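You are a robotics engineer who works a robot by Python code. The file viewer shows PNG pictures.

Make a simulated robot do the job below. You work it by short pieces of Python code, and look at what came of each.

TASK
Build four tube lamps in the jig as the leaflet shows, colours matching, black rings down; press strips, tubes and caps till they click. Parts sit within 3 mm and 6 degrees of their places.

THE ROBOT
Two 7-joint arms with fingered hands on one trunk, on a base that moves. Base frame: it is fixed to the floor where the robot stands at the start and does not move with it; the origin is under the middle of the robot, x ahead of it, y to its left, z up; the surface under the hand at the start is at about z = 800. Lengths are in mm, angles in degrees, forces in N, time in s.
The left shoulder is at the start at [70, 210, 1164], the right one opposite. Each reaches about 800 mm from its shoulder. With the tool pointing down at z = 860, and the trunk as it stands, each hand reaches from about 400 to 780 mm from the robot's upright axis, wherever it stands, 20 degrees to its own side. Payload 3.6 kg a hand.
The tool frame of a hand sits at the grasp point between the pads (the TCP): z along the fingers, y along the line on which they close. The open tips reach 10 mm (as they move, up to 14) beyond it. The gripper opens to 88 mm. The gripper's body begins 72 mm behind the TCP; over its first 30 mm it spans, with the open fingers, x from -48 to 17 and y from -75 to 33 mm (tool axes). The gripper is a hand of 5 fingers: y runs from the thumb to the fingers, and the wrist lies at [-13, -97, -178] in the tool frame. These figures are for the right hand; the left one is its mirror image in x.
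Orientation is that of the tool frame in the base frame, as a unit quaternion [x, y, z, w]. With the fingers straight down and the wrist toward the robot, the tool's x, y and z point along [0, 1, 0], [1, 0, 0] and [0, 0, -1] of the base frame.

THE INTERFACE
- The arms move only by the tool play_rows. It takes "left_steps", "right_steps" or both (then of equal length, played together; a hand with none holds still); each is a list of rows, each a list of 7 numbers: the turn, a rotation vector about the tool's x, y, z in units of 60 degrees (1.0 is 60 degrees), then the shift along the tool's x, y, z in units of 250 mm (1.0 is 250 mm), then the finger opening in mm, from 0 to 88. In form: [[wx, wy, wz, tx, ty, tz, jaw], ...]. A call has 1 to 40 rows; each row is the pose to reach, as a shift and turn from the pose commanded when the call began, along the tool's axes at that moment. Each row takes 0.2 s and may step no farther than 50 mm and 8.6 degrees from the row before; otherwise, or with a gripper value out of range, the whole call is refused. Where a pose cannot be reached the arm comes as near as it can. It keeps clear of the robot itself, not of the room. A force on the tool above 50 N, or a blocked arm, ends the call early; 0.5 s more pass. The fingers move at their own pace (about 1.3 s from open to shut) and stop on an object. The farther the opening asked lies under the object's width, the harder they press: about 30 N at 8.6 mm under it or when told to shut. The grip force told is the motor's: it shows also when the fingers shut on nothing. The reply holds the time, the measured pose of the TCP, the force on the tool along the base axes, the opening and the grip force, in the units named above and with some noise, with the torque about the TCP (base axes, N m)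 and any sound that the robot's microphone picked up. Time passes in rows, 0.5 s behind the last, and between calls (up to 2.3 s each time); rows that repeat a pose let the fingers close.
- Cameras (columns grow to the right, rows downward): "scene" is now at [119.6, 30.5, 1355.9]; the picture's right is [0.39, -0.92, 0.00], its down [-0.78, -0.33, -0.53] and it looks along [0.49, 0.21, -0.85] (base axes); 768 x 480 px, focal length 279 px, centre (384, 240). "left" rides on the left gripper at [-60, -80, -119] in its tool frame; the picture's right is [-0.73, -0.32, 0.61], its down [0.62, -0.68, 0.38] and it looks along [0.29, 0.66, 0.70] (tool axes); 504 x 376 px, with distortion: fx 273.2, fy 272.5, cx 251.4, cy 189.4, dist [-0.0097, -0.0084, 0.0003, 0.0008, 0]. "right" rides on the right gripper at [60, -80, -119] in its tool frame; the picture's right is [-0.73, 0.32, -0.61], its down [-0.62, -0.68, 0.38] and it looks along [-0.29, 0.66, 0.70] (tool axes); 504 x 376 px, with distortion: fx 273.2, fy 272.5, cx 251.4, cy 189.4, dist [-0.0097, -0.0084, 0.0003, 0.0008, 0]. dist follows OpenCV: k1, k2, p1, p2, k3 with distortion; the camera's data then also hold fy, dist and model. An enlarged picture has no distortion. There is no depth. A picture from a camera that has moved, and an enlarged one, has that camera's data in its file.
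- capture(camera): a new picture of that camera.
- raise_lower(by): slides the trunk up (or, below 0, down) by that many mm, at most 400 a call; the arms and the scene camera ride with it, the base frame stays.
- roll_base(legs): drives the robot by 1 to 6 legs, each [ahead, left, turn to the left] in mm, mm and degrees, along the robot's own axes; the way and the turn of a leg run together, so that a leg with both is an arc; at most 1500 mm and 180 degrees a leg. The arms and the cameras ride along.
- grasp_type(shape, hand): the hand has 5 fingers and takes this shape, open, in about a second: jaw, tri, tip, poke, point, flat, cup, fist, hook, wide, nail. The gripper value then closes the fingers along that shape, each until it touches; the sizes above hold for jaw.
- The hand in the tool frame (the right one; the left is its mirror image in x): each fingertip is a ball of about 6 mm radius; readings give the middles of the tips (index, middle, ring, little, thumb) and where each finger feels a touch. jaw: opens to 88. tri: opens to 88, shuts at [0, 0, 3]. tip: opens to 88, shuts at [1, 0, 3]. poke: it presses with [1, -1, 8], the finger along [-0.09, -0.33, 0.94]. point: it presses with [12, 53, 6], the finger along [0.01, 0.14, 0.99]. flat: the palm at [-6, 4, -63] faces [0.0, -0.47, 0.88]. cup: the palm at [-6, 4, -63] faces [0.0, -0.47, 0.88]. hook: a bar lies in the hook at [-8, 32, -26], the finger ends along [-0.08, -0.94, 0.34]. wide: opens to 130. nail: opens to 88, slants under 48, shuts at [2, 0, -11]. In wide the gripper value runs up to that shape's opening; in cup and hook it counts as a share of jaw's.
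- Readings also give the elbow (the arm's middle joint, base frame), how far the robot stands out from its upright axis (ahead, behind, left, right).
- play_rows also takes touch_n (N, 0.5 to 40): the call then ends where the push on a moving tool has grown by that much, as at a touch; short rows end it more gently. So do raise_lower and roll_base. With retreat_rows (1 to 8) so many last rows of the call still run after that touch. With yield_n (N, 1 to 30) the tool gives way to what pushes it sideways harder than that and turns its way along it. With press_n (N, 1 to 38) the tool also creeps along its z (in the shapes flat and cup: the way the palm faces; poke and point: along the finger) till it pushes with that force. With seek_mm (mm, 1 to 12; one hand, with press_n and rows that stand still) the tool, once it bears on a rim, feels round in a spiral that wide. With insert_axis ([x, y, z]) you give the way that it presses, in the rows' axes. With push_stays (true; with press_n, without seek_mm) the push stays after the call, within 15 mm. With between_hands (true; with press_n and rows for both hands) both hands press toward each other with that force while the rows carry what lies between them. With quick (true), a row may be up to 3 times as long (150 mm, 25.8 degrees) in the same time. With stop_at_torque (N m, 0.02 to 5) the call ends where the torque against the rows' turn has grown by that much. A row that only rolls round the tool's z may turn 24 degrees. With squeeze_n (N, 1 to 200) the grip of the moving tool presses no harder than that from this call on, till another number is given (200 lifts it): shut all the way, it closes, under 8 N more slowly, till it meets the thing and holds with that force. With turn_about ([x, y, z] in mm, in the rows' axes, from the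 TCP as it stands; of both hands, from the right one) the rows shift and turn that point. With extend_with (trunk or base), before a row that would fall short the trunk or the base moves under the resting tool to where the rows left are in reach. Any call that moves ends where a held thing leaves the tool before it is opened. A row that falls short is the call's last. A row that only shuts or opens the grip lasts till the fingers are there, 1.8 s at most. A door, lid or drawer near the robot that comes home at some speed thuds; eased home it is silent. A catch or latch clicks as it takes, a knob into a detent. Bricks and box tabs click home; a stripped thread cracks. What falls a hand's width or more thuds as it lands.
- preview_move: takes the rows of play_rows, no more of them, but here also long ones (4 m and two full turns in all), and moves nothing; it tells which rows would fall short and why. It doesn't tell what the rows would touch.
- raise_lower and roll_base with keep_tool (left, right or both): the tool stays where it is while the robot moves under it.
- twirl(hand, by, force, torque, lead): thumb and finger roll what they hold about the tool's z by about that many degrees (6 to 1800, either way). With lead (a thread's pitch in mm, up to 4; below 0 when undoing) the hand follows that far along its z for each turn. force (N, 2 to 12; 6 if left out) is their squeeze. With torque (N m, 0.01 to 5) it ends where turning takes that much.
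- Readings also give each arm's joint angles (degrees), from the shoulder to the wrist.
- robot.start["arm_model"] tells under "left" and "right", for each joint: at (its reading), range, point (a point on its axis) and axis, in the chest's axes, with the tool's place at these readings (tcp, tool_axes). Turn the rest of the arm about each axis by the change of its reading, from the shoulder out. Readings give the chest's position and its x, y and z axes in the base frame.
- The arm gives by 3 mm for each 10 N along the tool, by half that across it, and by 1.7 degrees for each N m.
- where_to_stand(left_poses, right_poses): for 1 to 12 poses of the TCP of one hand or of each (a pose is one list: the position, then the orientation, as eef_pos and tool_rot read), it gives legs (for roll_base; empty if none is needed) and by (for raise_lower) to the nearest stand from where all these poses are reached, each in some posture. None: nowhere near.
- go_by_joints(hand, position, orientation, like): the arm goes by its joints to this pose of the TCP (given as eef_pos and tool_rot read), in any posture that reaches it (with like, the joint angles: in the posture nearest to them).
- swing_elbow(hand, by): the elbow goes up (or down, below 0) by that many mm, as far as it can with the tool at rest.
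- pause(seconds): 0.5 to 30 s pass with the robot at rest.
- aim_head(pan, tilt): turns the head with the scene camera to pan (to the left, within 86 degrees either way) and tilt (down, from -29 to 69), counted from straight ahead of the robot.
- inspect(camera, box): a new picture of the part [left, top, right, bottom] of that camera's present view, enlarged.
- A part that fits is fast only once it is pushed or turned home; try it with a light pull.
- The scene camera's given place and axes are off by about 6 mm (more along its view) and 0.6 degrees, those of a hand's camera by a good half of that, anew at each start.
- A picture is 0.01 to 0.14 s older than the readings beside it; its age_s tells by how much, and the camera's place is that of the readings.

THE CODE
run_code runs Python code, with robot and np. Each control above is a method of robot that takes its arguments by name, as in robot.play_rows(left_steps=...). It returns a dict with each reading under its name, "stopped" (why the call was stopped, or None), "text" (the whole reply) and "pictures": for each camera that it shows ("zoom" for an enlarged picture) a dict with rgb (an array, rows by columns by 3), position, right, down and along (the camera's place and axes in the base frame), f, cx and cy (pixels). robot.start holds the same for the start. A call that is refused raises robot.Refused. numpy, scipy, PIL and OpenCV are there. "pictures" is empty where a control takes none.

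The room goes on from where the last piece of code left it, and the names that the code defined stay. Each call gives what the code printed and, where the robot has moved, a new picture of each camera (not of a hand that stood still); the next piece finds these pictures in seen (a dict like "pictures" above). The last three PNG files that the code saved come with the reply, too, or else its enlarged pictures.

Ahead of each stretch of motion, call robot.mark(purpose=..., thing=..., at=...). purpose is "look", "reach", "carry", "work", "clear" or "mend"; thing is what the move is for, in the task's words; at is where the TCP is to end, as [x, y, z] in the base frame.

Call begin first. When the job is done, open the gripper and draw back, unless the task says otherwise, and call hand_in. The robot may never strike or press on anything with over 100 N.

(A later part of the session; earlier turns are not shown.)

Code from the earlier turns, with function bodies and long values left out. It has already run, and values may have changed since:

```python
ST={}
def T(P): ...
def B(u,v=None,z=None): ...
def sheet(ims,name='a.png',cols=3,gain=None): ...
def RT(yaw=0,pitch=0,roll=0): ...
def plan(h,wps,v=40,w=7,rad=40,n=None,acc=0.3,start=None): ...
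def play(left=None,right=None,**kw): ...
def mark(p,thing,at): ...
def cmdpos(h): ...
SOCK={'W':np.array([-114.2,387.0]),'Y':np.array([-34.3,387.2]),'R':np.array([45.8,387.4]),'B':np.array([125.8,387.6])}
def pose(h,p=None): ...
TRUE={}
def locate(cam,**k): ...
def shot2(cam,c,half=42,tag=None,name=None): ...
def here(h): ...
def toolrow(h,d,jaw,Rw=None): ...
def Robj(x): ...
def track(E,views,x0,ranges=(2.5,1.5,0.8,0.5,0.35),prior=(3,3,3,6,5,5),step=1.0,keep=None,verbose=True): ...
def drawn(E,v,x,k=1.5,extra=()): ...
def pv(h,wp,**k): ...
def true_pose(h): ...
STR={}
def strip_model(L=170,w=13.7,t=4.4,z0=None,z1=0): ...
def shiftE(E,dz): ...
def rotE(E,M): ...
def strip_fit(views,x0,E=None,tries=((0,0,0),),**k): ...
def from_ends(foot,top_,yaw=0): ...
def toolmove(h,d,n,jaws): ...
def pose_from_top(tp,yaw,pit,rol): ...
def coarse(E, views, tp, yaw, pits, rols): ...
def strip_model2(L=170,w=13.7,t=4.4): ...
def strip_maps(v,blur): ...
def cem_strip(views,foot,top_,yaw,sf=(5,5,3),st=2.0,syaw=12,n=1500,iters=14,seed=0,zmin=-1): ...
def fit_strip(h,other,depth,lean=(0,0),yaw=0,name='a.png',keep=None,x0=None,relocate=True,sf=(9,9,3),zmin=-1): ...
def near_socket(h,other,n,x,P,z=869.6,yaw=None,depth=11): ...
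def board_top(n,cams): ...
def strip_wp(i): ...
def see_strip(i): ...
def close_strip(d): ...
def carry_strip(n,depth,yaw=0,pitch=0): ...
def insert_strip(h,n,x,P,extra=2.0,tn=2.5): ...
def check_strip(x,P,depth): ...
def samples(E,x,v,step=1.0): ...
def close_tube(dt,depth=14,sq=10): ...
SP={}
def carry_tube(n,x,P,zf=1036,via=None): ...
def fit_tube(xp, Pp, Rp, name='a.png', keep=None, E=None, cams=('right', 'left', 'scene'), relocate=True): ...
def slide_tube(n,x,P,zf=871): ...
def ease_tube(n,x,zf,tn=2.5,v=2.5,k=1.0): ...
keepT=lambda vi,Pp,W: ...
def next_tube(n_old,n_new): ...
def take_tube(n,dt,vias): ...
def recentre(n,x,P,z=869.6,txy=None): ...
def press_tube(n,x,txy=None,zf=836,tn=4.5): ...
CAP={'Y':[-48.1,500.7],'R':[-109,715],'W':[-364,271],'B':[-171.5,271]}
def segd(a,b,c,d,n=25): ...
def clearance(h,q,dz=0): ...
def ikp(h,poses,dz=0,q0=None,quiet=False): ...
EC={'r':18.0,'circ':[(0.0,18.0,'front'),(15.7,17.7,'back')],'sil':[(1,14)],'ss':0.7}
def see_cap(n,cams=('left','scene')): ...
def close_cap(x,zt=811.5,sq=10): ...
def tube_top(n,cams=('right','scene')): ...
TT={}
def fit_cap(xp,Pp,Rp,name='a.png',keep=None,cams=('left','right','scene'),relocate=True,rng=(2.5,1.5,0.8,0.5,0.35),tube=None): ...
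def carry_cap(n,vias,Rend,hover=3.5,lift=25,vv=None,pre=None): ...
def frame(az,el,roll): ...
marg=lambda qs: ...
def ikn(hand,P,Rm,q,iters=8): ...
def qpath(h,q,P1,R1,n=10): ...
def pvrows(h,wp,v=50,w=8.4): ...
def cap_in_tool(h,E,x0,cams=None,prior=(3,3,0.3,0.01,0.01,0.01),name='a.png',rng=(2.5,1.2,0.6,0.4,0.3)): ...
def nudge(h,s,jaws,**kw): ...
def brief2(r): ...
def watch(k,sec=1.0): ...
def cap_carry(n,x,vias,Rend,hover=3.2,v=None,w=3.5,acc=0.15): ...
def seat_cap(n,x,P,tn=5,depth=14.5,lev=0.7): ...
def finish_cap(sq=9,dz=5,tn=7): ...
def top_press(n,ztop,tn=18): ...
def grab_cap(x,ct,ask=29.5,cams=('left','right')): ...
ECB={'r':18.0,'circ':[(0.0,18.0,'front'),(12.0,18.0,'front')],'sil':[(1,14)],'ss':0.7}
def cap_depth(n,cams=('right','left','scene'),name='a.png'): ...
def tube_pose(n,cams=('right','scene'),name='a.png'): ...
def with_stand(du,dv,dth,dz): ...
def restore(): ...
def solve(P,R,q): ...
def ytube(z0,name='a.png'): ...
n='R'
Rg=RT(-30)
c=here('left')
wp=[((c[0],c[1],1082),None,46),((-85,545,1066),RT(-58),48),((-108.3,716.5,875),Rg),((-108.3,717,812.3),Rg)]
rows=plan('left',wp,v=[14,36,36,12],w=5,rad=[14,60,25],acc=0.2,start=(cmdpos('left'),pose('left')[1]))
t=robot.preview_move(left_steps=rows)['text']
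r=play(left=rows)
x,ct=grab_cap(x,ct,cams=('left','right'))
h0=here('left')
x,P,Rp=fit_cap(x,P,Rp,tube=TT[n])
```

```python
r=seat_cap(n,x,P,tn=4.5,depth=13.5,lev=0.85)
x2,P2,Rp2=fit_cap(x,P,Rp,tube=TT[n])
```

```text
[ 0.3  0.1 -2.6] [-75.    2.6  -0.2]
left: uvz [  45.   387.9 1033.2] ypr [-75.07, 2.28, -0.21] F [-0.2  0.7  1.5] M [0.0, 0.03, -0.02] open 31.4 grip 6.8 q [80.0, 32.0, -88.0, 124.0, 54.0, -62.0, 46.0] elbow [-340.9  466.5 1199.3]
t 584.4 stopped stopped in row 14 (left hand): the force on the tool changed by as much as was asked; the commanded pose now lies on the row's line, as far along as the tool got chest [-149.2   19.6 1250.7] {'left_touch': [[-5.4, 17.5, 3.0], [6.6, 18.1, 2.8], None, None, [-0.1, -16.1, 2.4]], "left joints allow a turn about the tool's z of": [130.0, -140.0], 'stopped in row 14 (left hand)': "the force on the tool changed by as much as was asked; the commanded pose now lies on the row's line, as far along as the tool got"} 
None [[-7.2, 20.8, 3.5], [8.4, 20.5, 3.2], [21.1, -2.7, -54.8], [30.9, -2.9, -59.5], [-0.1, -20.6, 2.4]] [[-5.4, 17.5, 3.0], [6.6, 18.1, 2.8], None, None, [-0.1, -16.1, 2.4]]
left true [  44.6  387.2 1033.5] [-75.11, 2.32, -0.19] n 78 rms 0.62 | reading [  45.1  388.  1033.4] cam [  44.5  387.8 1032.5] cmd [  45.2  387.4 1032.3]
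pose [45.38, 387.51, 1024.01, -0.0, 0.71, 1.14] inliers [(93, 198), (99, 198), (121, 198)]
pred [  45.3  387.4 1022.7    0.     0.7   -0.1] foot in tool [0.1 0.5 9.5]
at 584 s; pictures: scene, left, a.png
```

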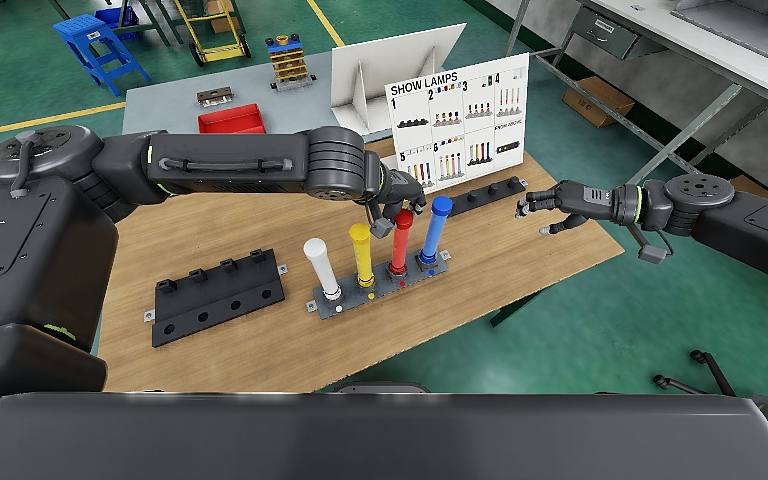

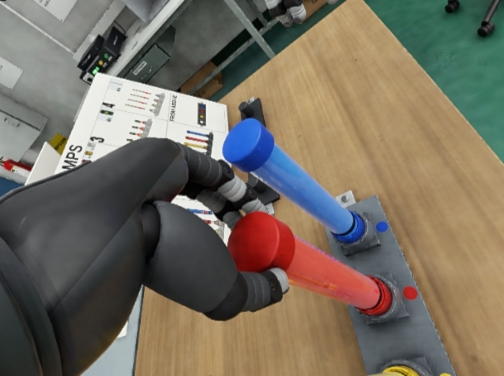

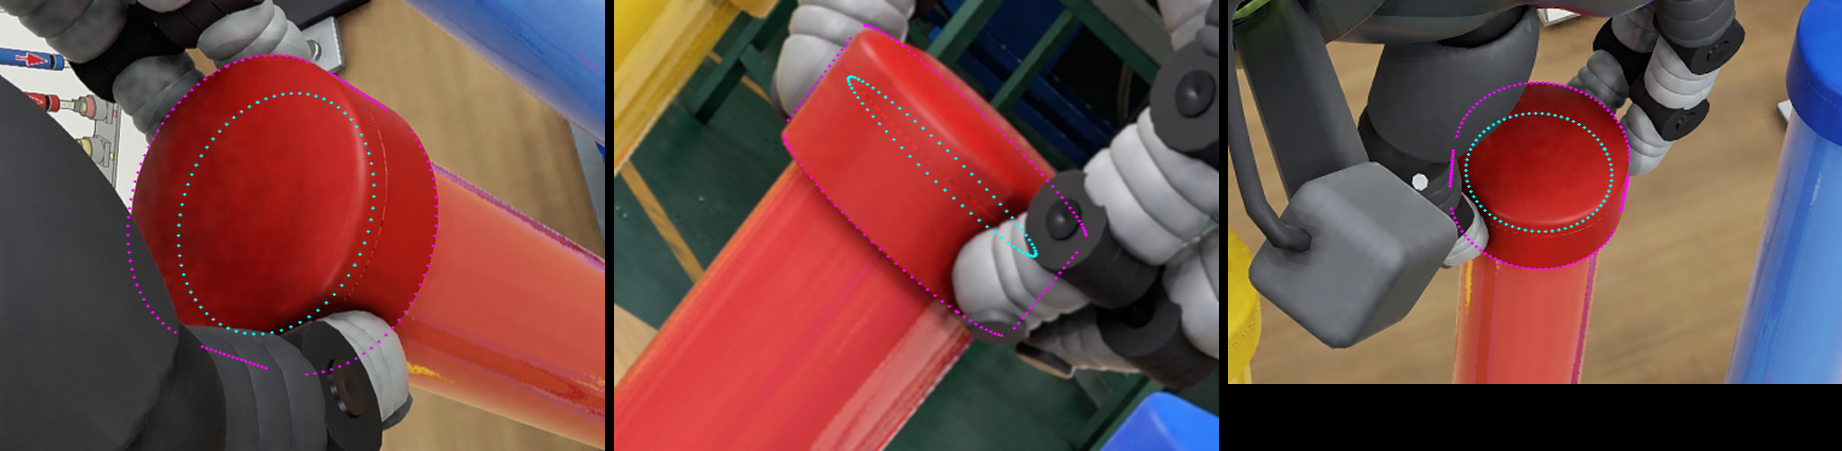

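```python
mark('work','red cap',here('left')-[0,0,2])
rows=[toolrow('left',[-0.2,-0.3,0],25.5)]+[toolrow('left',[-0.2,-0.3,-s],25.5) for s in (0.8,1.8,2.8,3.8,4.8,5.6,5.6)]
r=play(left=rows,squeeze_n=12,touch_n=7)
print(r.get('heard'),ST['left_fingertips'],r.get('left_touch'),r['left_wrist_force'])
locate('left'); locate('right',verbose=False)
def cap_depth2(n,cams=('right','left','scene'),name='a.png',z0=1022.5):
    c=np.r_[TT[n][:2] if n in TT else SOCK[n][:2],1029]; vs=[shot2(k,c,{'right':30 if n in 'BR' else 18,'left':52,'scene':20}[k]) for k in cams]
    xw=track(ECB,vs,np.r_[c[:2],z0,0,0,0],ranges=(2.5,1.5,0.8,0.5,0.35),step=0.7,prior=(2,2,2,0.01,1,1)); sheet([drawn(ECB,v,xw,k=0.66 if v['cam']=='scene' else 1) for v in vs],name,cols=len(vs)); return xw
xw=cap_depth2('R')
```

```text
left: uvz [  45.1  387.1 1032.5] ypr [-75.11, 2.43, -0.14] F [-0.9 -0.1  3.8] M [-0.01, 0.01, 0.0] open 29.7 grip 12.1 q [80.0, 32.0, -88.0, 124.0, 54.0, -62.0, 46.0] elbow [-340.9  466.5 1199.3]
t 586.5 stopped stopped in row 8 (left hand): the force on the tool changed by as much as was asked; the commanded pose now lies on the row's line, as far along as the tool got chest [-149.2   19.4 1250.7] {'left_touch': [[-5.7, 18.2, 2.9], [5.5, 17.8, 3.9], None, None, [0.1, -16.8, 1.5]], "left joints allow a turn about the tool's z of": [130.0, -140.0], 'stopped in row 8 (left hand)': "the force on the tool changed by as much as was asked; the commanded pose now lies on the row's line, as far along as the tool got"} 
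None [[-7.7, 20.6, 2.9], [7.2, 20.6, 2.9], [21.1, -2.7, -54.8], [30.9, -2.9, -59.5], [-0.1, -20.6, 2.4]] [[-5.7, 18.2, 2.9], [5.5, 17.8, 3.9], None, None, [0.1, -16.8, 1.5]] [-0.5, 0.8, 3.8]
left true [  44.3  387.  1032.9] [-75.09, 2.38, -0.18] n 89 rms 0.6 | reading [  45.4  386.6 1032.7] cam [  44.2  388.6 1032.1] cmd [  45.   387.4 1031.1]
pose [45.38, 387.48, 1023.43, -0.0, -0.46, 1.21] inliers [(81, 184), (61, 172), (111, 182)]
at 586 s; pictures: scene, a.png
```

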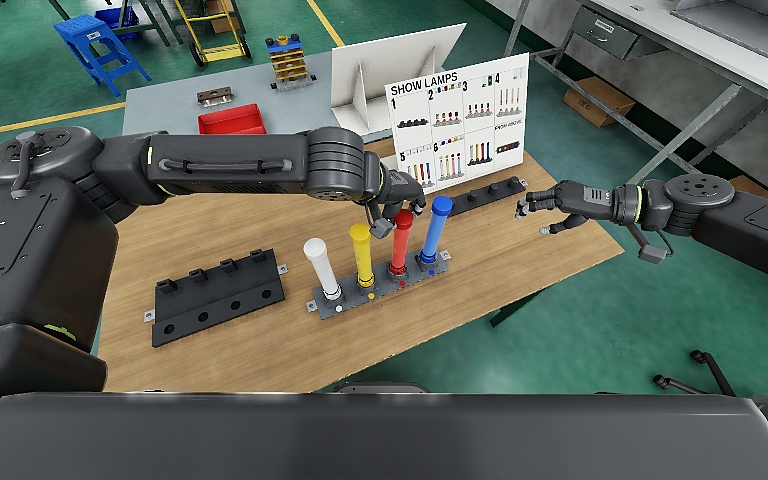

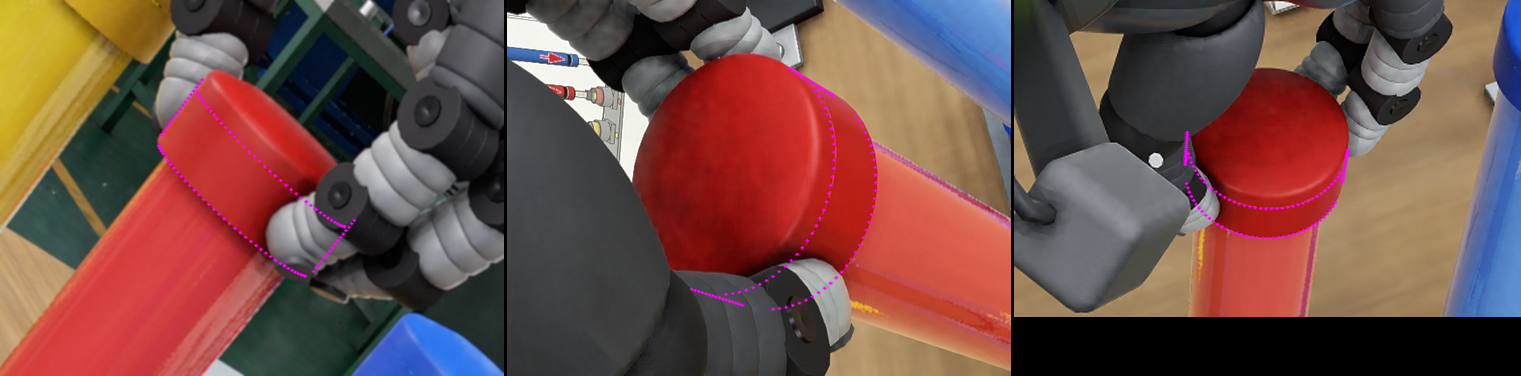

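```python
c=np.r_[TT['R'][:2],1012]; vs=[shot2(k,c,{'right':36,'left':62,'scene':24}[k]) for k in ('right','left','scene')]
EU={'r':14.95,'circ':[],'sil':[(150,178)],'ss':0.7}
xt=tube_pose('R',cams=('right','left','scene'),name='b.png')
xu=track(EU,vs,xt,ranges=(1.5,0.8,0.5,0.35),step=0.7,prior=(0.05,0.05,0.01,0.01,1,1)); print('tube at cap',xu[:3]+Robj(xu)@[0,0,188])
xc=track(ECB,vs,xw,ranges=(1.5,0.8,0.5,0.35),step=0.7,prior=(2,2,2,0.01,1,1)); print('cap',xc[:3]+Robj(xc)@[0,0,5])
sheet([drawn(EU,v,xu,k=0.66 if v['cam']=='scene' else 1) for v in vs]+[drawn(ECB,v,xc,k=0.66 if v['cam']=='scene' else 1) for v in vs],'a.png',cols=3)
print(STR if 'STR' in globals() else None); print(SP)
```

```text
pose [45.12, 386.98, 839.91, -0.0, -0.01, 0.09] inliers [(196, 276), (230, 270), (157, 276), (61, 276), (138, 270), (118, 276)]
R top [  45.1  386.7 1033.7]
pose [39.98, 387.01, 839.91, 0.0, 1.86, -0.03] inliers [(77, 116), (54, 116), (31, 116)]
tube at cap [  46.1  387.1 1027.8]
pose [45.4, 387.58, 1023.39, -0.0, -0.87, 1.19] inliers [(86, 184), (73, 172), (105, 184)]
cap [  45.3  387.5 1028.4]
{1: array([-469.1,  556.5,  973.8,   -1.7,    0.1,    0.1]), 2: array([-399.3,  556.5,  973.8,   -2.2,    0. ,    0.1]), 3: array([-329.3,  556.4,  973.8,   -2.6,    0.1,    0.2]), 4: array([-259.2,  556.1,  974.2,   -2.5,    0.1,    0.2])}
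{'W': (array([-114.8,  386.3,  857.3,    1.9,   -0. ,   -0.1]), array([-114.9,  386.6, 1027.3])), 'Y': (array([-34.2, 385.8, 857.3,   3.2,  -0.1,  -0.1]), array([ -34.4,  386.1, 1027.3])), 'R': (array([ 45.7, 386.5, 857.3,  -3.4,  -0. ,  -0.1]), array([  45.5,  386.8, 1027.3])), 'B': (array([124.9, 385.9, 857.3,  -2.1,  -0. ,  -0.1]), array([ 124.9,  386. , 1027.3]))}
at 586 s; pictures: b.png, a.png
```

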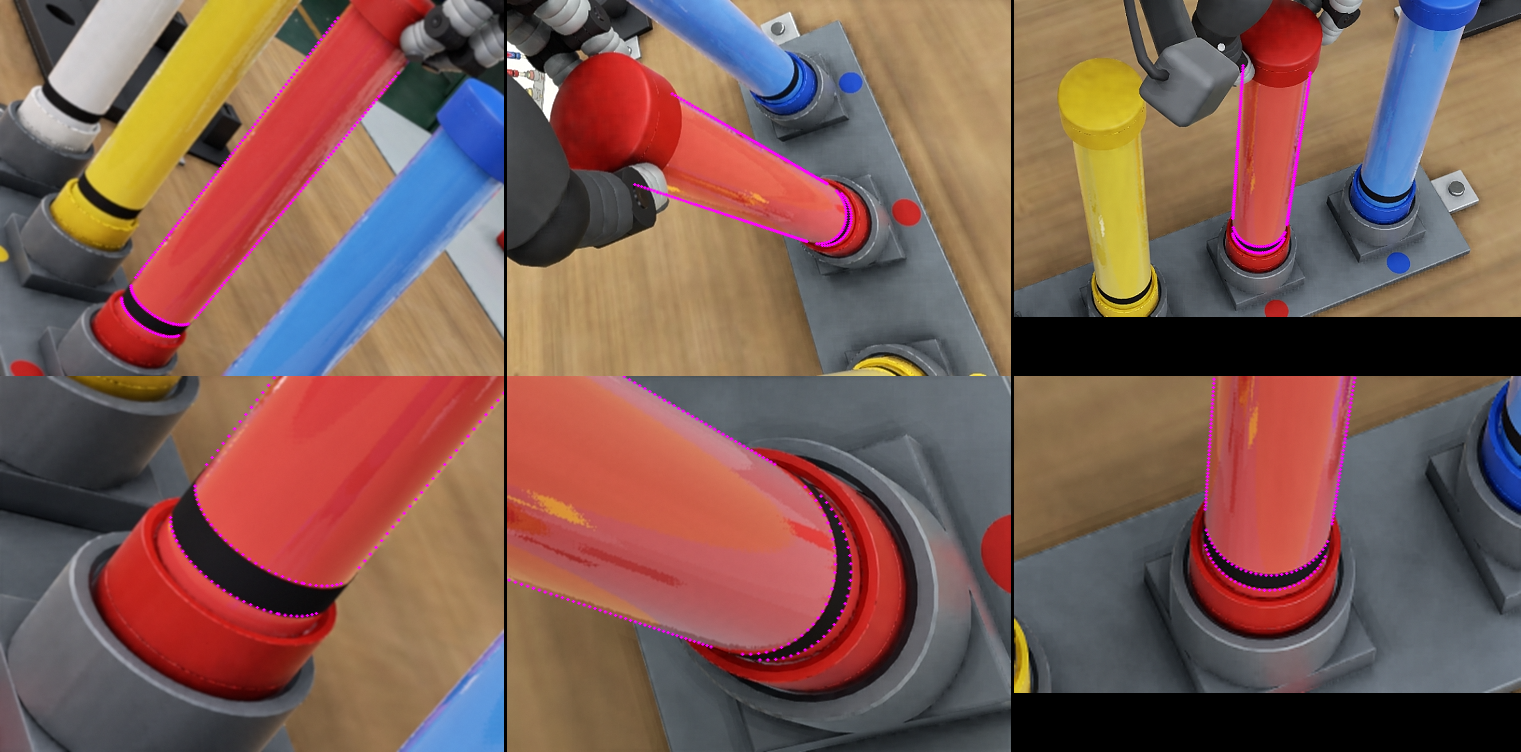

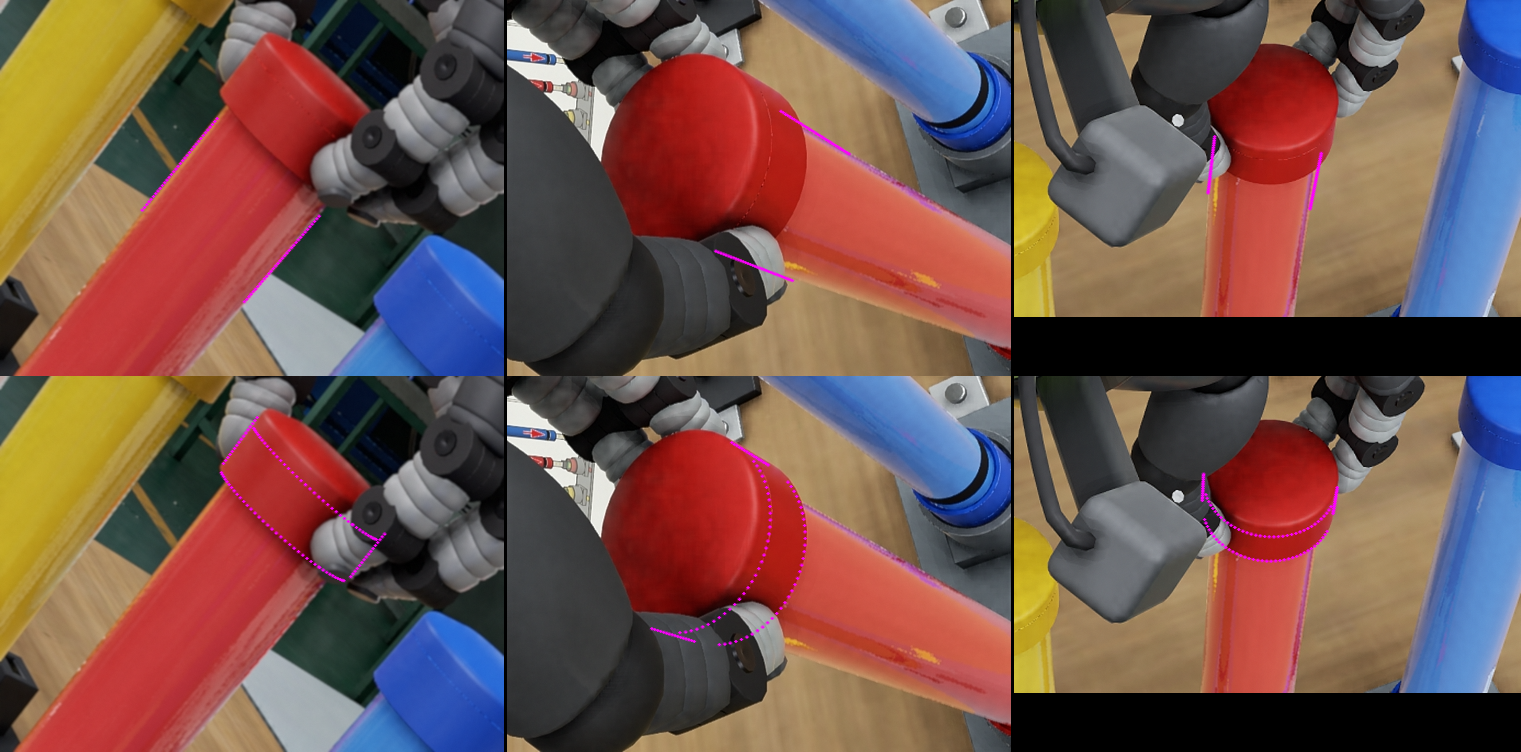

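```python
rows=[toolrow('left',[0,-0.5,-1],29.5),toolrow('left',[0,-0.7,-1.5],29.5),toolrow('left',[0,-0.7,-1.5],29.5)]
r=play(left=rows,squeeze_n=7); print(r.get('heard'),ST['left_fingertips'],r.get('left_touch'),r['left_wrist_force'])
locate('left'); locate('right',verbose=False); xw=cap_depth2('R')
```

```text
left: uvz [  46.2  386.5 1031.5] ypr [-75.11, 2.51, -0.16] F [-1.3 -0.2  2.7] M [-0.0, -0.01, 0.0] open 30.5 grip 0.1 q [79.0, 32.0, -88.0, 124.0, 53.0, -62.0, 46.0] elbow [-334.3  465.4 1197.7]
t 587.8 stopped None chest [-149.3   19.5 1250.8] {'left_touch': [[-6.6, 16.9, 3.0], [4.4, 16.9, 2.9], None, None, [-0.1, -16.6, 2.9]], "left joints allow a turn about the tool's z of": [130.0, -140.0]} 
None [[-8.4, 21.2, 3.6], [7.2, 20.6, 2.9], [21.1, -2.7, -54.8], [30.9, -2.9, -59.5], [-0.9, -22.0, 2.7]] [[-6.6, 16.9, 3.0], [4.4, 16.9, 2.9], None, None, [-0.1, -16.6, 2.9]] [-0.7, 1.1, 2.7]
left true [  45.2  386.5 1031.2] [-75.09, 2.39, -0.18] n 86 rms 0.61 | reading [  46.2  386.1 1031.4] cam [  46.2  387.6 1031.9] cmd [  45.1  386.8 1029.9]
pose [46.14, 386.65, 1023.03, 0.0, -0.58, 0.19] inliers [(91, 184), (111, 172), (67, 184)]
at 588 s; pictures: scene, a.png
```

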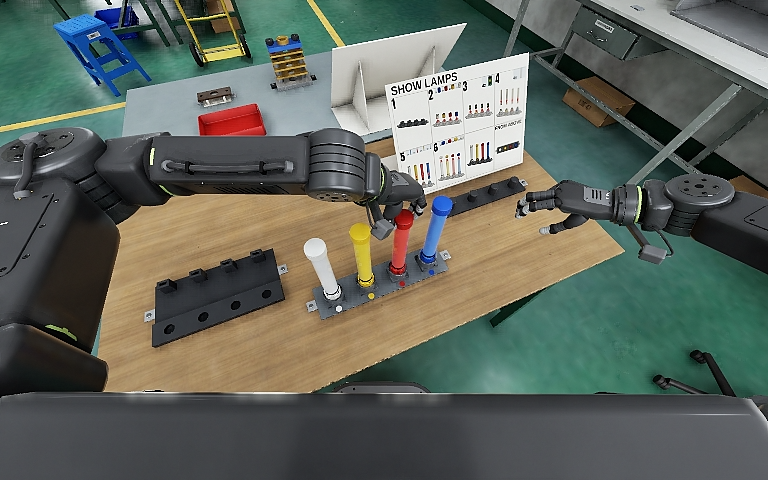

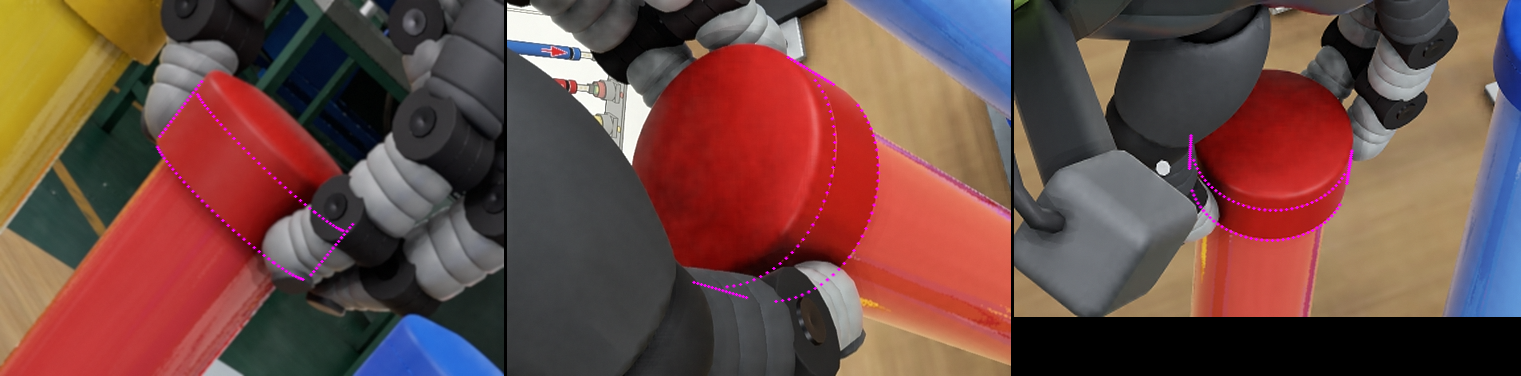

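```python
c=here('left'); Rl=pose('left')[1]
cen=np.r_[45.2,386.8,0]-T(Rl@[0,0.5,0])+[0.6,0.6,0]; zt=1055.5
mark('work','red cap',[cen[0],cen[1],1050.5])
d=np.r_[cen[:2]-c[:2],0]; up=zt-c[2]; print(c,cen,up)
rows=[toolrow('left',[0,0,0],38),toolrow('left',[0,0,0],45),toolrow('left',[0,0,up*0.25],45),toolrow('left',d*0.5+[0,0,up*0.7],45),toolrow('left',d+[0,0,up],45),toolrow('left',d+[0,0,up],42),toolrow('left',d+[0,0,up],0)]
r=play(left=rows,squeeze_n=10); print(r.get('heard'),ST['left_fingertips'])
locate('left'); locate('right',verbose=False); xw=cap_depth2('R')
```

```text
[  45.1  386.8 1029.9] [ 45.3 387.3  -0. ] 25.591601261410915
left: uvz [  45.   388.8 1055.5] ypr [-75.14, 2.45, -0.15] F [ 0.3  0.3 -1.1] M [-0.01, 0.04, -0.01] open 0.1 grip 9.9 q [82.0, 32.0, -86.0, 124.0, 57.0, -64.0, 46.0] elbow [-336.2  468.7 1216.1]
t 591.9 stopped None chest [-149.1   19.7 1250.7] {'left_mean force': [0.11, -0.07, 0.02], 'right_mean force': [-0.01, -0.06, 0.06], "left joints allow a turn about the tool's z of": [130.0, -130.0], 'heard': 'snap'} 
snap [[-6.4, 1.6, 2.4], [6.0, 1.9, 2.1], [21.4, -6.3, -47.2], [30.4, -6.4, -53.3], [0.0, -4.2, 2.0]]
left true [  44.7  387.2 1056.1] [-75.1, 2.36, -0.18] n 104 rms 0.6 | reading [  45.2  388.8 1055.3] cam [  44.4  388.7 1056.2] cmd [  45.6  387.4 1055.6]
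pose [45.74, 387.11, 1023.28, -0.0, -0.47, -0.24] inliers [(102, 184), (144, 172), (86, 184)]
at 592 s; pictures: scene, left, a.png
```

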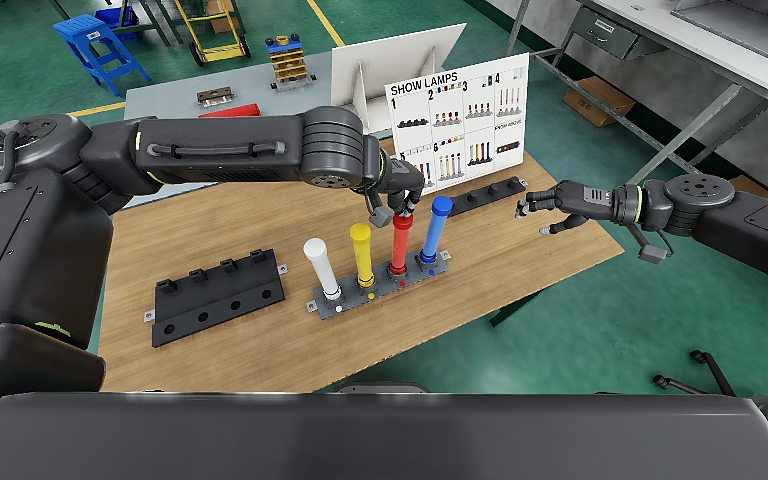

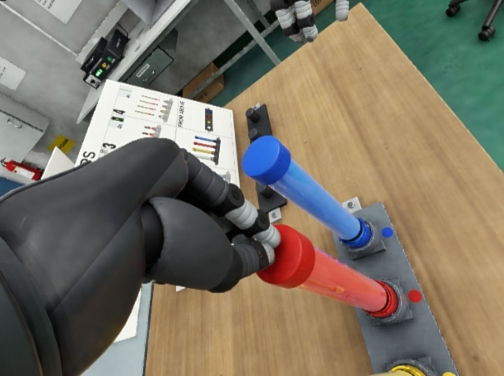

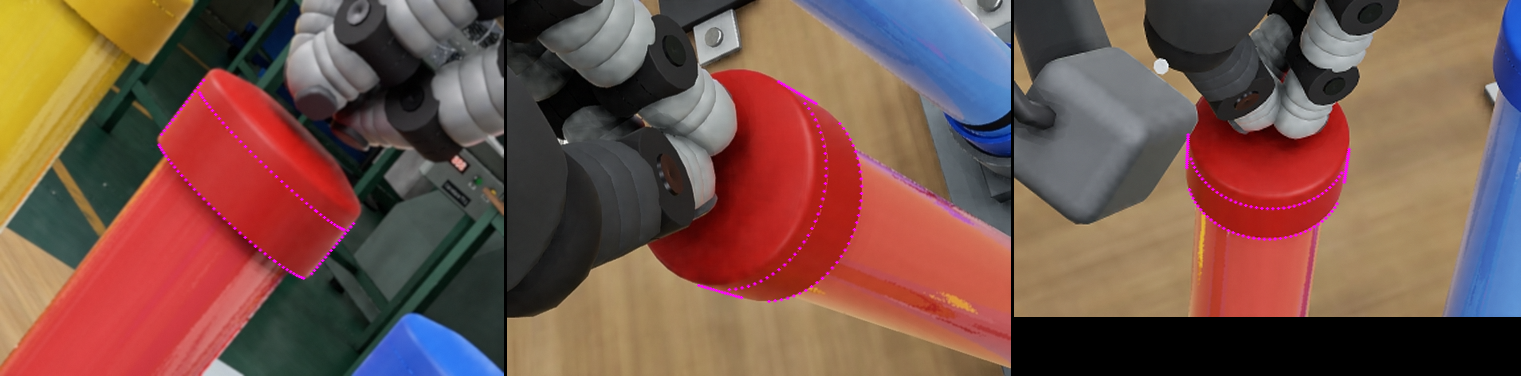

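```python
ref0=[shot2('right',np.r_[SOCK['R'][:2],850],27)]
h0=here('left'); Rg=RT(-75.1,0.5); g=np.array([45.7,387.3,1033.8]); mark('work','red cap',g)
rows=plan('left',[(np.r_[g[:2],h0[2]],Rg,45),(g,Rg,45)],v=[3,5],w=1,rad=0.1,start=(cmdpos('left'),pose('left')[1]))
rows=rows+[rows[-1][:6]+[40],rows[-1][:6]+[29.0]]
print([(round(r_[5]*250,1),round(r_[6])) for r_ in rows])
r=play(left=rows,squeeze_n=7); print(ST['left_fingertips'],r.get('left_touch'),r.get('heard'))
assert sum(t is not None for t in r['left_touch'])==3
r=play(left=[toolrow('left',[0,0,s],29.0) for s in (1,2.2,3.4,4.2,4.2)]); print(r.get('heard'),r.get('left_mean force'))
locate('right',verbose=False); now=[shot2('right',np.r_[SOCK['R'][:2],850],27)]
sheet([ref0[0]['rgb'],now[0]['rgb']],'a.png',cols=2)
```

```text
[(0.0, 3), (0.0, 9), (0.0, 19), (0.0, 33), (0.4, 45), (5.2, 45), (10.0, 45), (14.8, 45), (18.5, 45), (20.8, 45), (21.7, 45), (21.7, 40), (21.7, 29)]
left: uvz [  46.4  387.2 1034.9] ypr [-75.08, 0.42, 0.06] F [-0.  -1.6  0.4] M [-0.0, -0.01, -0.02] open 31.9 grip 6.9 q [80.0, 30.0, -88.0, 123.0, 56.0, -64.0, 45.0] elbow [-330.3  469.7 1204.8]
t 595.9 stopped None chest [-149.    19.7 1250.7] {'left_mean force': [-0.27, 0.05, -0.16], 'left_touch': [[-5.7, 18.3, 2.7], [5.6, 18.0, 3.1], None, None, [0.1, -17.2, 1.3]], 'right_mean force': [-0.1, 0.18, -0.01], "left joints allow a turn about the tool's z of": [130.0, -130.0]} 
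[[-6.9, 22.1, 2.8], [6.8, 22.6, 3.2], [20.1, -6.7, -52.1], [30.0, -6.4, -55.6], [0.3, -21.2, 1.8]] [[-5.7, 18.3, 2.7], [5.6, 18.0, 3.1], None, None, [0.1, -17.2, 1.3]] None
left: uvz [  45.6  388.  1037.6] ypr [-75.05, 0.37, -0.04] F [ 0.2  0.2 -0.7] M [-0.02, 0.01, -0.01] open 32.2 grip 6.7 q [80.0, 31.0, -87.0, 123.0, 56.0, -64.0, 45.0] elbow [-334.3  468.1 1207.8]
t 597.2 stopped None chest [-148.9   19.8 1250.7] {'left_touch': [[-5.2, 17.9, 3.0], [5.3, 17.6, 3.0], None, None, [0.4, -17.1, 1.7]], "left joints allow a turn about the tool's z of": [120.0, -130.0]} 
None None
at 597 s; pictures: scene, left, a.png
```

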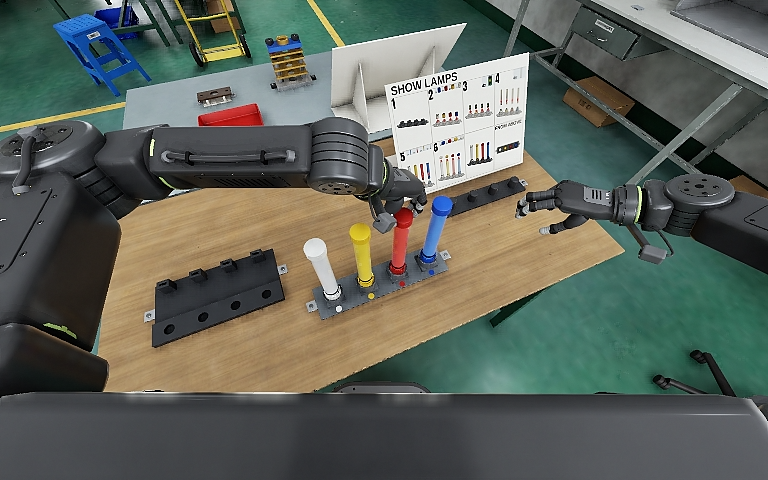

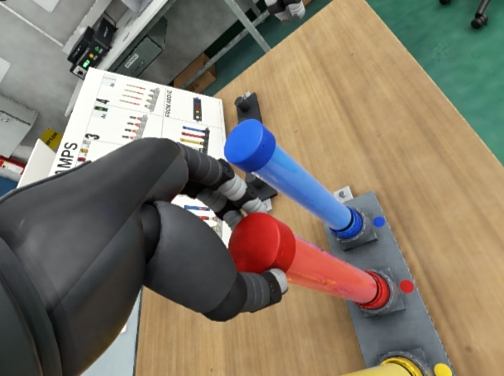

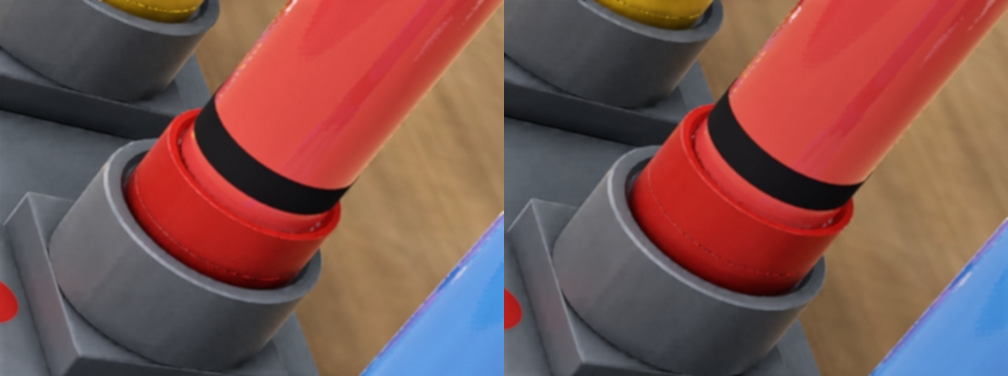

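```python
c=here('left'); mark('clear','red cap',[c[0],c[1],1075])
r=play(left=[toolrow('left',[0,0,-s],j) for s,j in ((1.5,29),(3.2,29),(4.6,29),(4.6,29),(4.6,36),(4.6,45),(4.2,45))]); print(r.get('heard'),r.get('left_touch'),r['left_opening'])
locate('left'); locate('right',verbose=False); xt=tube_pose('R',cams=('right','left','scene'))
for yw in (-75,-85,-95):
    print(yw); wp=[((c[0],c[1],1078),RT(-75)),((-114.6,387.5,1076),RT(yw)),((-114.6,387.5,1033.5),RT(yw))]
    ikp('left',wp); pv('left',wp)
```

```text
left: uvz [  45.4  386.8 1032.6] ypr [-75.12, 0.36, -0.02] F [ 0.4 -0.9 -0.7] M [-0.04, 0.02, 0.0] open 44.3 grip 0.1 q [80.0, 31.0, -88.0, 123.0, 56.0, -64.0, 45.0] elbow [-330.6  467.3 1201.4]
t 599.6 stopped None chest [-149.1   19.7 1250.7] {"left joints allow a turn about the tool's z of": [130.0, -130.0]} 
None None 44.3
left true [  44.6  386.9 1034.1] [-75.1, 0.33, -0.02] n 79 rms 0.85 | reading [  45.1  386.6 1032.3] cam [  46.1  387.5 1033.5] cmd [  45.1  387.1 1033.9]
pose [44.47, 386.5, 839.94, -0.0, 0.01, 0.11] inliers [(192, 276), (231, 270), (148, 276), (66, 276), (135, 270), (121, 276)]
R top [  44.5  386.1 1033.7]
-75
   [  46.  387. 1078.] [-75.  -0.   0.] [ 85.  30. -84. 123.  63. -67.  44.] err 0.0 elb [-326.  470. 1230.] clr ('thumb', 14) ('thumb', 45) minJ6 65
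   [-115.  388. 1076.] [-75.  -0.   0.] [ 89.  64. -88. 141.  77. -58.  28.] err 13.8 elb [-496.  412. 1251.] clr ('thumb', 34) ('thumb', 42) minJ6 58
   [-115.  388. 1034.] [-75.  -0.   0.] [  95.   64. -105.  141.   66.  -49.   33.] err 11.7 elb [-493.  414. 1259.] clr ('thumb', 7) ('thumb', 7) minJ6 49
6 left hand would fall short: row 5, 6 (row 5: joint 4 at its end (1 is at the shoulder); short by 17.0 mm and 0.0 degrees; the last pose is in reach with the trunk moved by 50.0 mm; with extend_with the robot looks for a place from which the rows are in reach)
-85
   [  46.  387. 1078.] [-75.  -0.   0.] [ 85.  30. -84. 123.  63. -67.  44.] err 0.0 elb [-326.  470. 1230.] clr ('thumb', 14) ('thumb', 45) minJ6 65
   [-115.  388. 1076.] [-85.  -0.   0.] [ 84.  66. -82. 141.  81. -57.  15.] err 3.1 elb [-503.  407. 1239.] clr ('thumb', 34) ('thumb', 43) minJ6 57
   [-115.  388. 1034.] [-85.  -0.   0.] [ 84.  66. -93. 141.  72. -51.  17.] err 0.9 elb [-503.  406. 1234.] clr ('thumb', 11) ('thumb', 11) minJ6 51
6 every row is in reach
-95
   [  46.  387. 1078.] [-75.  -0.   0.] [ 85.  30. -84. 123.  63. -67.  44.] err 0.0 elb [-326.  470. 1230.] clr ('thumb', 14) ('thumb', 45) minJ6 65
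   [-115.  388. 1076.] [-95.  -0.   0.] [ 82.  66. -81. 138.  89. -56.   1.] err 0.0 elb [-502.  407. 1236.] clr ('thumb', 34) ('thumb', 43) minJ6 56
   [-115.  388. 1034.] [-95.  -0.   0.] [ 77.  66. -85. 138.  81. -52.   0.] err 0.0 elb [-503.  405. 1220.] clr ('thumb', 11) ('thumb', 11) minJ6 52
6 every row is in reach
at 600 s; pictures: scene, left, a.png
```

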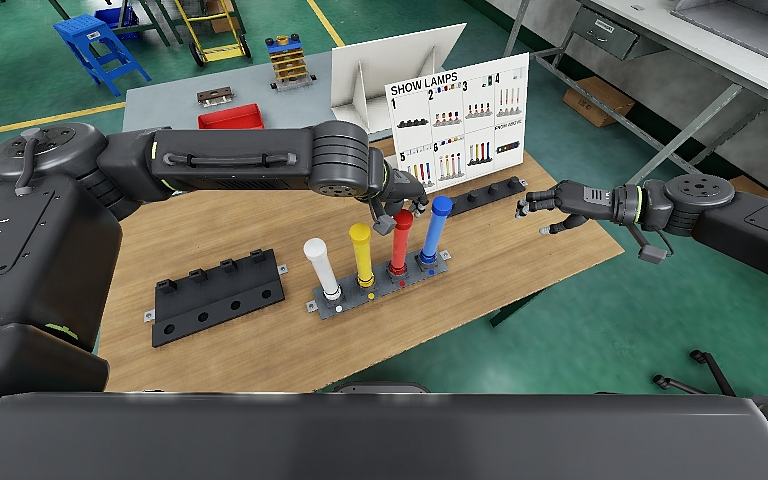

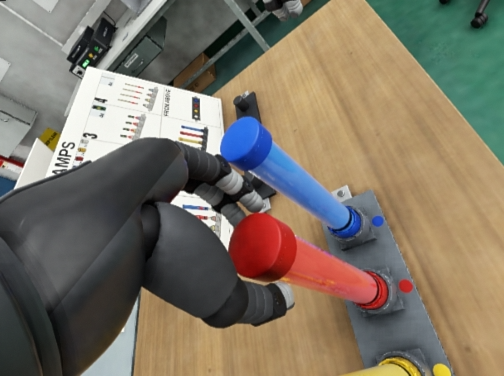

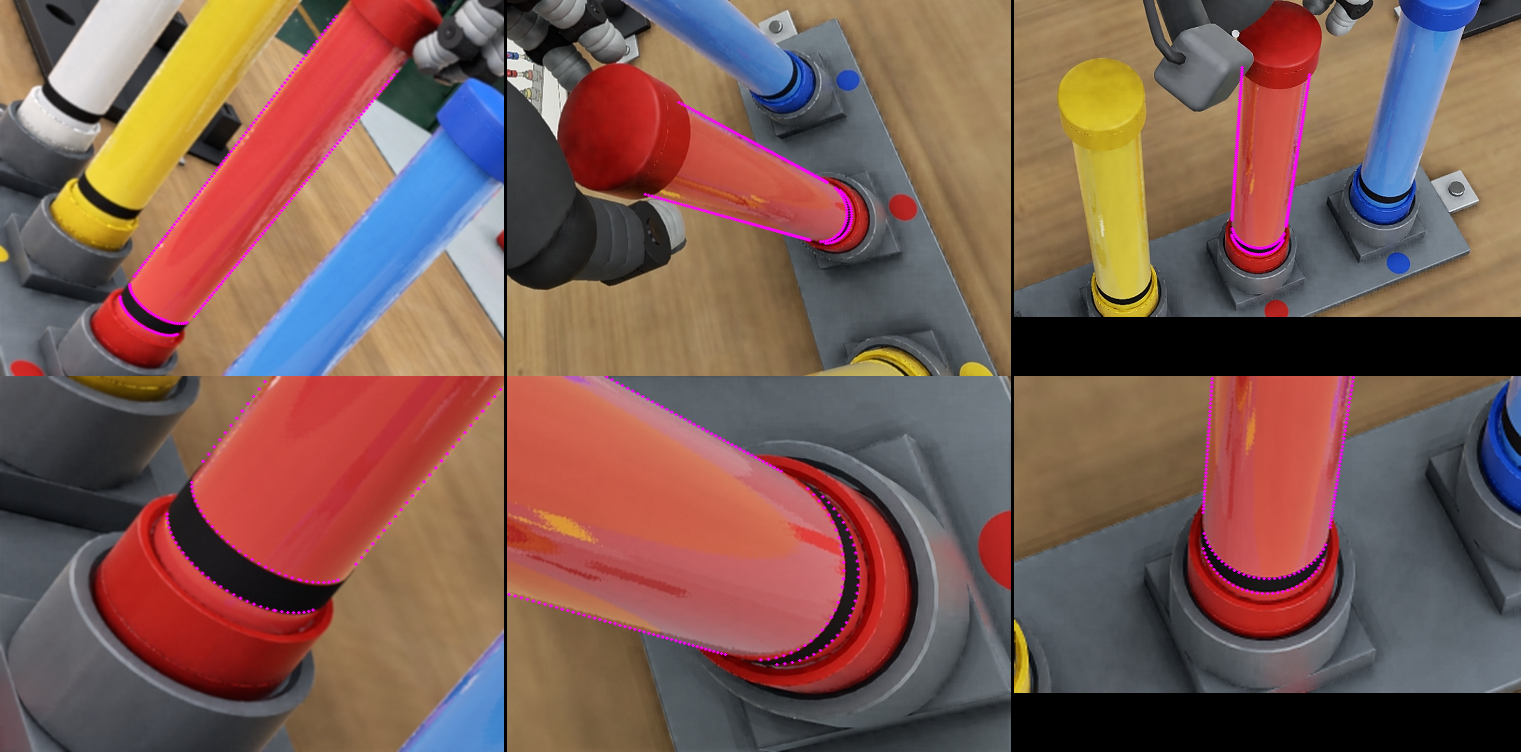

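```python
c=here('left'); Rg=RT(-97); g=np.array([-114.4,387.5,1033.6]); mark('reach','white cap',g)
wp=[((c[0],c[1],1082),None,46),((g[0],g[1],1082),Rg,46),(g,Rg,46)]
rows=plan('left',wp,v=[14,30,10],w=5,rad=[16,16],acc=0.2,start=(cmdpos('left'),pose('left')[1])); print(len(rows))
t=robot.preview_move(left_steps=rows)['text']; print(t[:200]); assert t.startswith('every')
r=play(left=rows); print(r.get('heard')); locate('left'); locate('right',verbose=False)
TT['W']=np.array([-114.8,386.9,1033.8]); xw=cap_depth2('W')
ct=TRUE['left'][1][1].T@B(xw[:3]+[0,0,8]-true_pose('left')); print(ct,ST['left_fingertips'])
```

```text
17
every row is in reach
left fingertips at the last pose, as now bent (base frame): [[310.0, 230.0, 1030.0], [324.0, 234.0, 1030.0], [328.0, 271.0, 1080.0], [336.0, 274.0, 1085.0], [301.0, 287.0, 1031.0
left: uvz [-114.5  387.  1033.9] ypr [-96.85, 0.26, -0.05] F [ 0.6 -0.1  0. ] M [-0.03, -0.03, 0.05] open 45.1 grip 0.0 q [77.0, 65.0, -85.0, 138.0, 83.0, -52.0, -2.0] elbow [-504.4  406.9 1217.9]
t 603.6 stopped None chest [-148.6   20.3 1249.8] {"left joints allow a turn about the tool's z of": [180.0, -20.0]} 
None
left true [-115.2  387.2 1033.5] [-96.86, 0.24, -0.1] n 87 rms 0.72 | reading [-114.5  386.5 1033.8] cam [-114.6  388.3 1034.2] cmd [-114.3  387.4 1033.1]
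pose [-114.82, 386.69, 1022.04, 0.0, 0.0, -0.04] inliers [(96, 188), (98, 172), (52, 182)]
[-0.5  0.4  3.4] [[-8.4, 28.0, 3.4], [6.4, 29.3, 3.2], [20.8, -5.4, -47.3], [30.0, -6.8, -52.0], [0.3, -28.5, 2.3]]
at 604 s; pictures: scene, left, a.png
```

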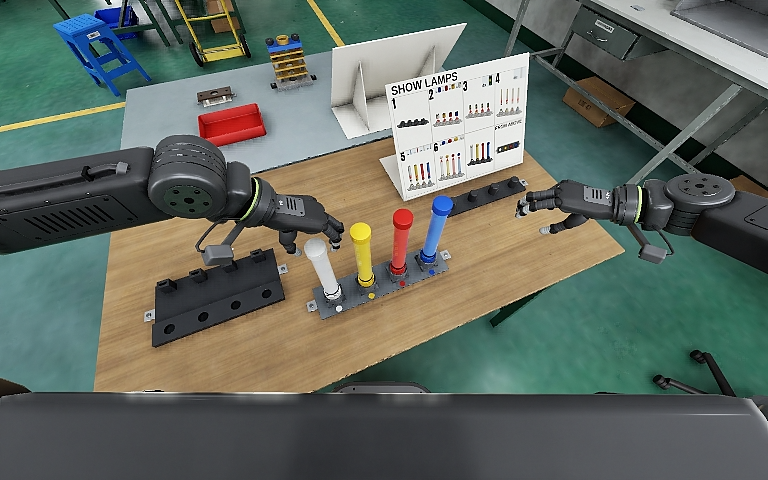

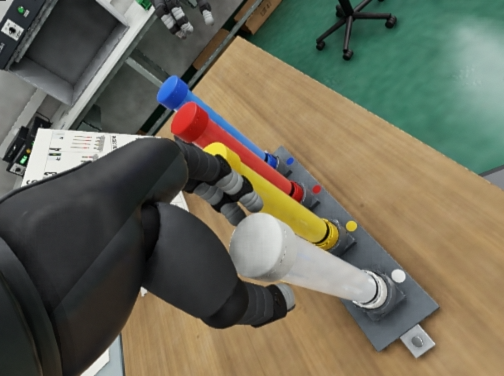

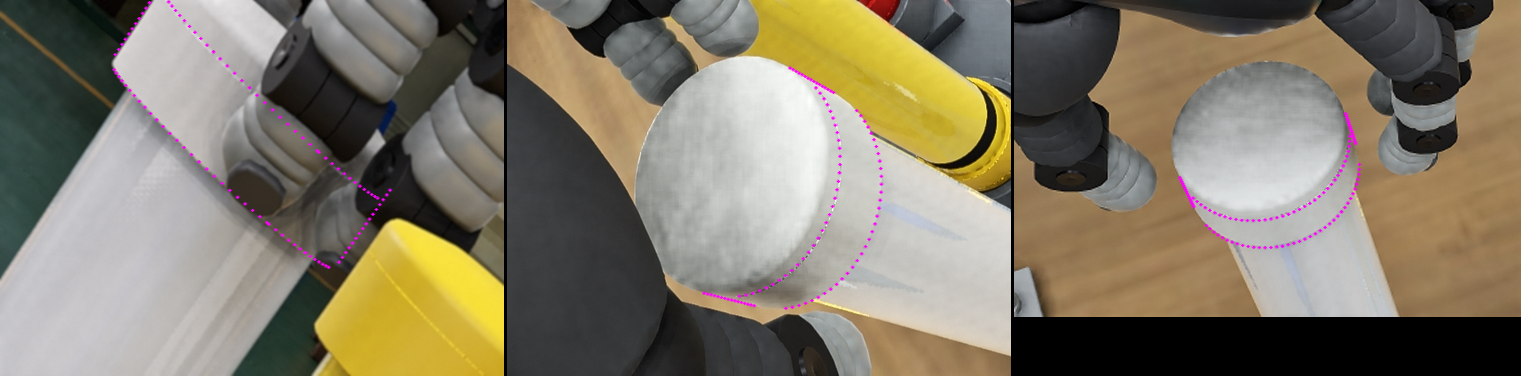

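```python
ref0=[shot2('right',np.r_[SOCK['W'][:2],850],22)]
mark('work','white cap',here('left')+[0,0,4])
r=play(left=[toolrow('left',[0,0,0],39),toolrow('left',[0,0,0],29.0)],squeeze_n=7); print(ST['left_fingertips'],r.get('left_touch'),r.get('heard'))
assert sum(t is not None for t in r['left_touch'])==3
r=play(left=[toolrow('left',[0,0,s],29.0) for s in (1,2.2,3.4,4.2,4.2)]); print(r.get('heard'),r.get('left_mean force'))
locate('right',verbose=False); now=[shot2('right',np.r_[SOCK['W'][:2],850],22)]
sheet([ref0[0]['rgb'],now[0]['rgb']],'a.png',cols=2)
```

```text
left: uvz [-114.9  387.  1033.8] ypr [-96.86, 0.34, -0.06] F [ 0.4 -0.1  0.4] M [-0.01, -0.01, -0.01] open 31.2 grip 4.7 q [77.0, 65.0, -85.0, 138.0, 83.0, -52.0, -2.0] elbow [-504.4  406.9 1217.9]
t 605.5 stopped None chest [-148.7   20.3 1249.8] {'left_mean force': [-0.06, -0.14, 0.18], 'left_touch': [[-6.1, 17.8, 3.6], [4.7, 18.3, 2.5], None, None, [-0.7, -16.2, 1.7]], 'right_mean force': [-0.13, -0.15, -0.32], "left joints allow a turn about the tool's z of": [180.0, -20.0]} 
[[-7.9, 21.4, 2.9], [6.3, 21.7, 3.7], [20.4, -6.0, -51.7], [30.6, -7.7, -55.7], [-0.4, -21.4, 2.4]] [[-6.1, 17.8, 3.6], [4.7, 18.3, 2.5], None, None, [-0.7, -16.2, 1.7]] None
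left: uvz [-114.7  388.1 1037.1] ypr [-96.79, 0.39, -0.07] F [-0.3  0.1 -1.1] M [0.05, -0.02, -0.02] open 30.9 grip 4.4 q [78.0, 65.0, -85.0, 138.0, 84.0, -52.0, -2.0] elbow [-505.2  407.2 1219.8]
t 606.8 stopped None chest [-148.6   20.3 1249.8] {'left_touch': [[-6.2, 18.3, 2.5], [5.1, 17.6, 2.7], None, None, [-0.3, -16.2, 1.5]], "left joints allow a turn about the tool's z of": [180.0, -20.0]} 
None None
at 607 s; pictures: scene, left, a.png
```

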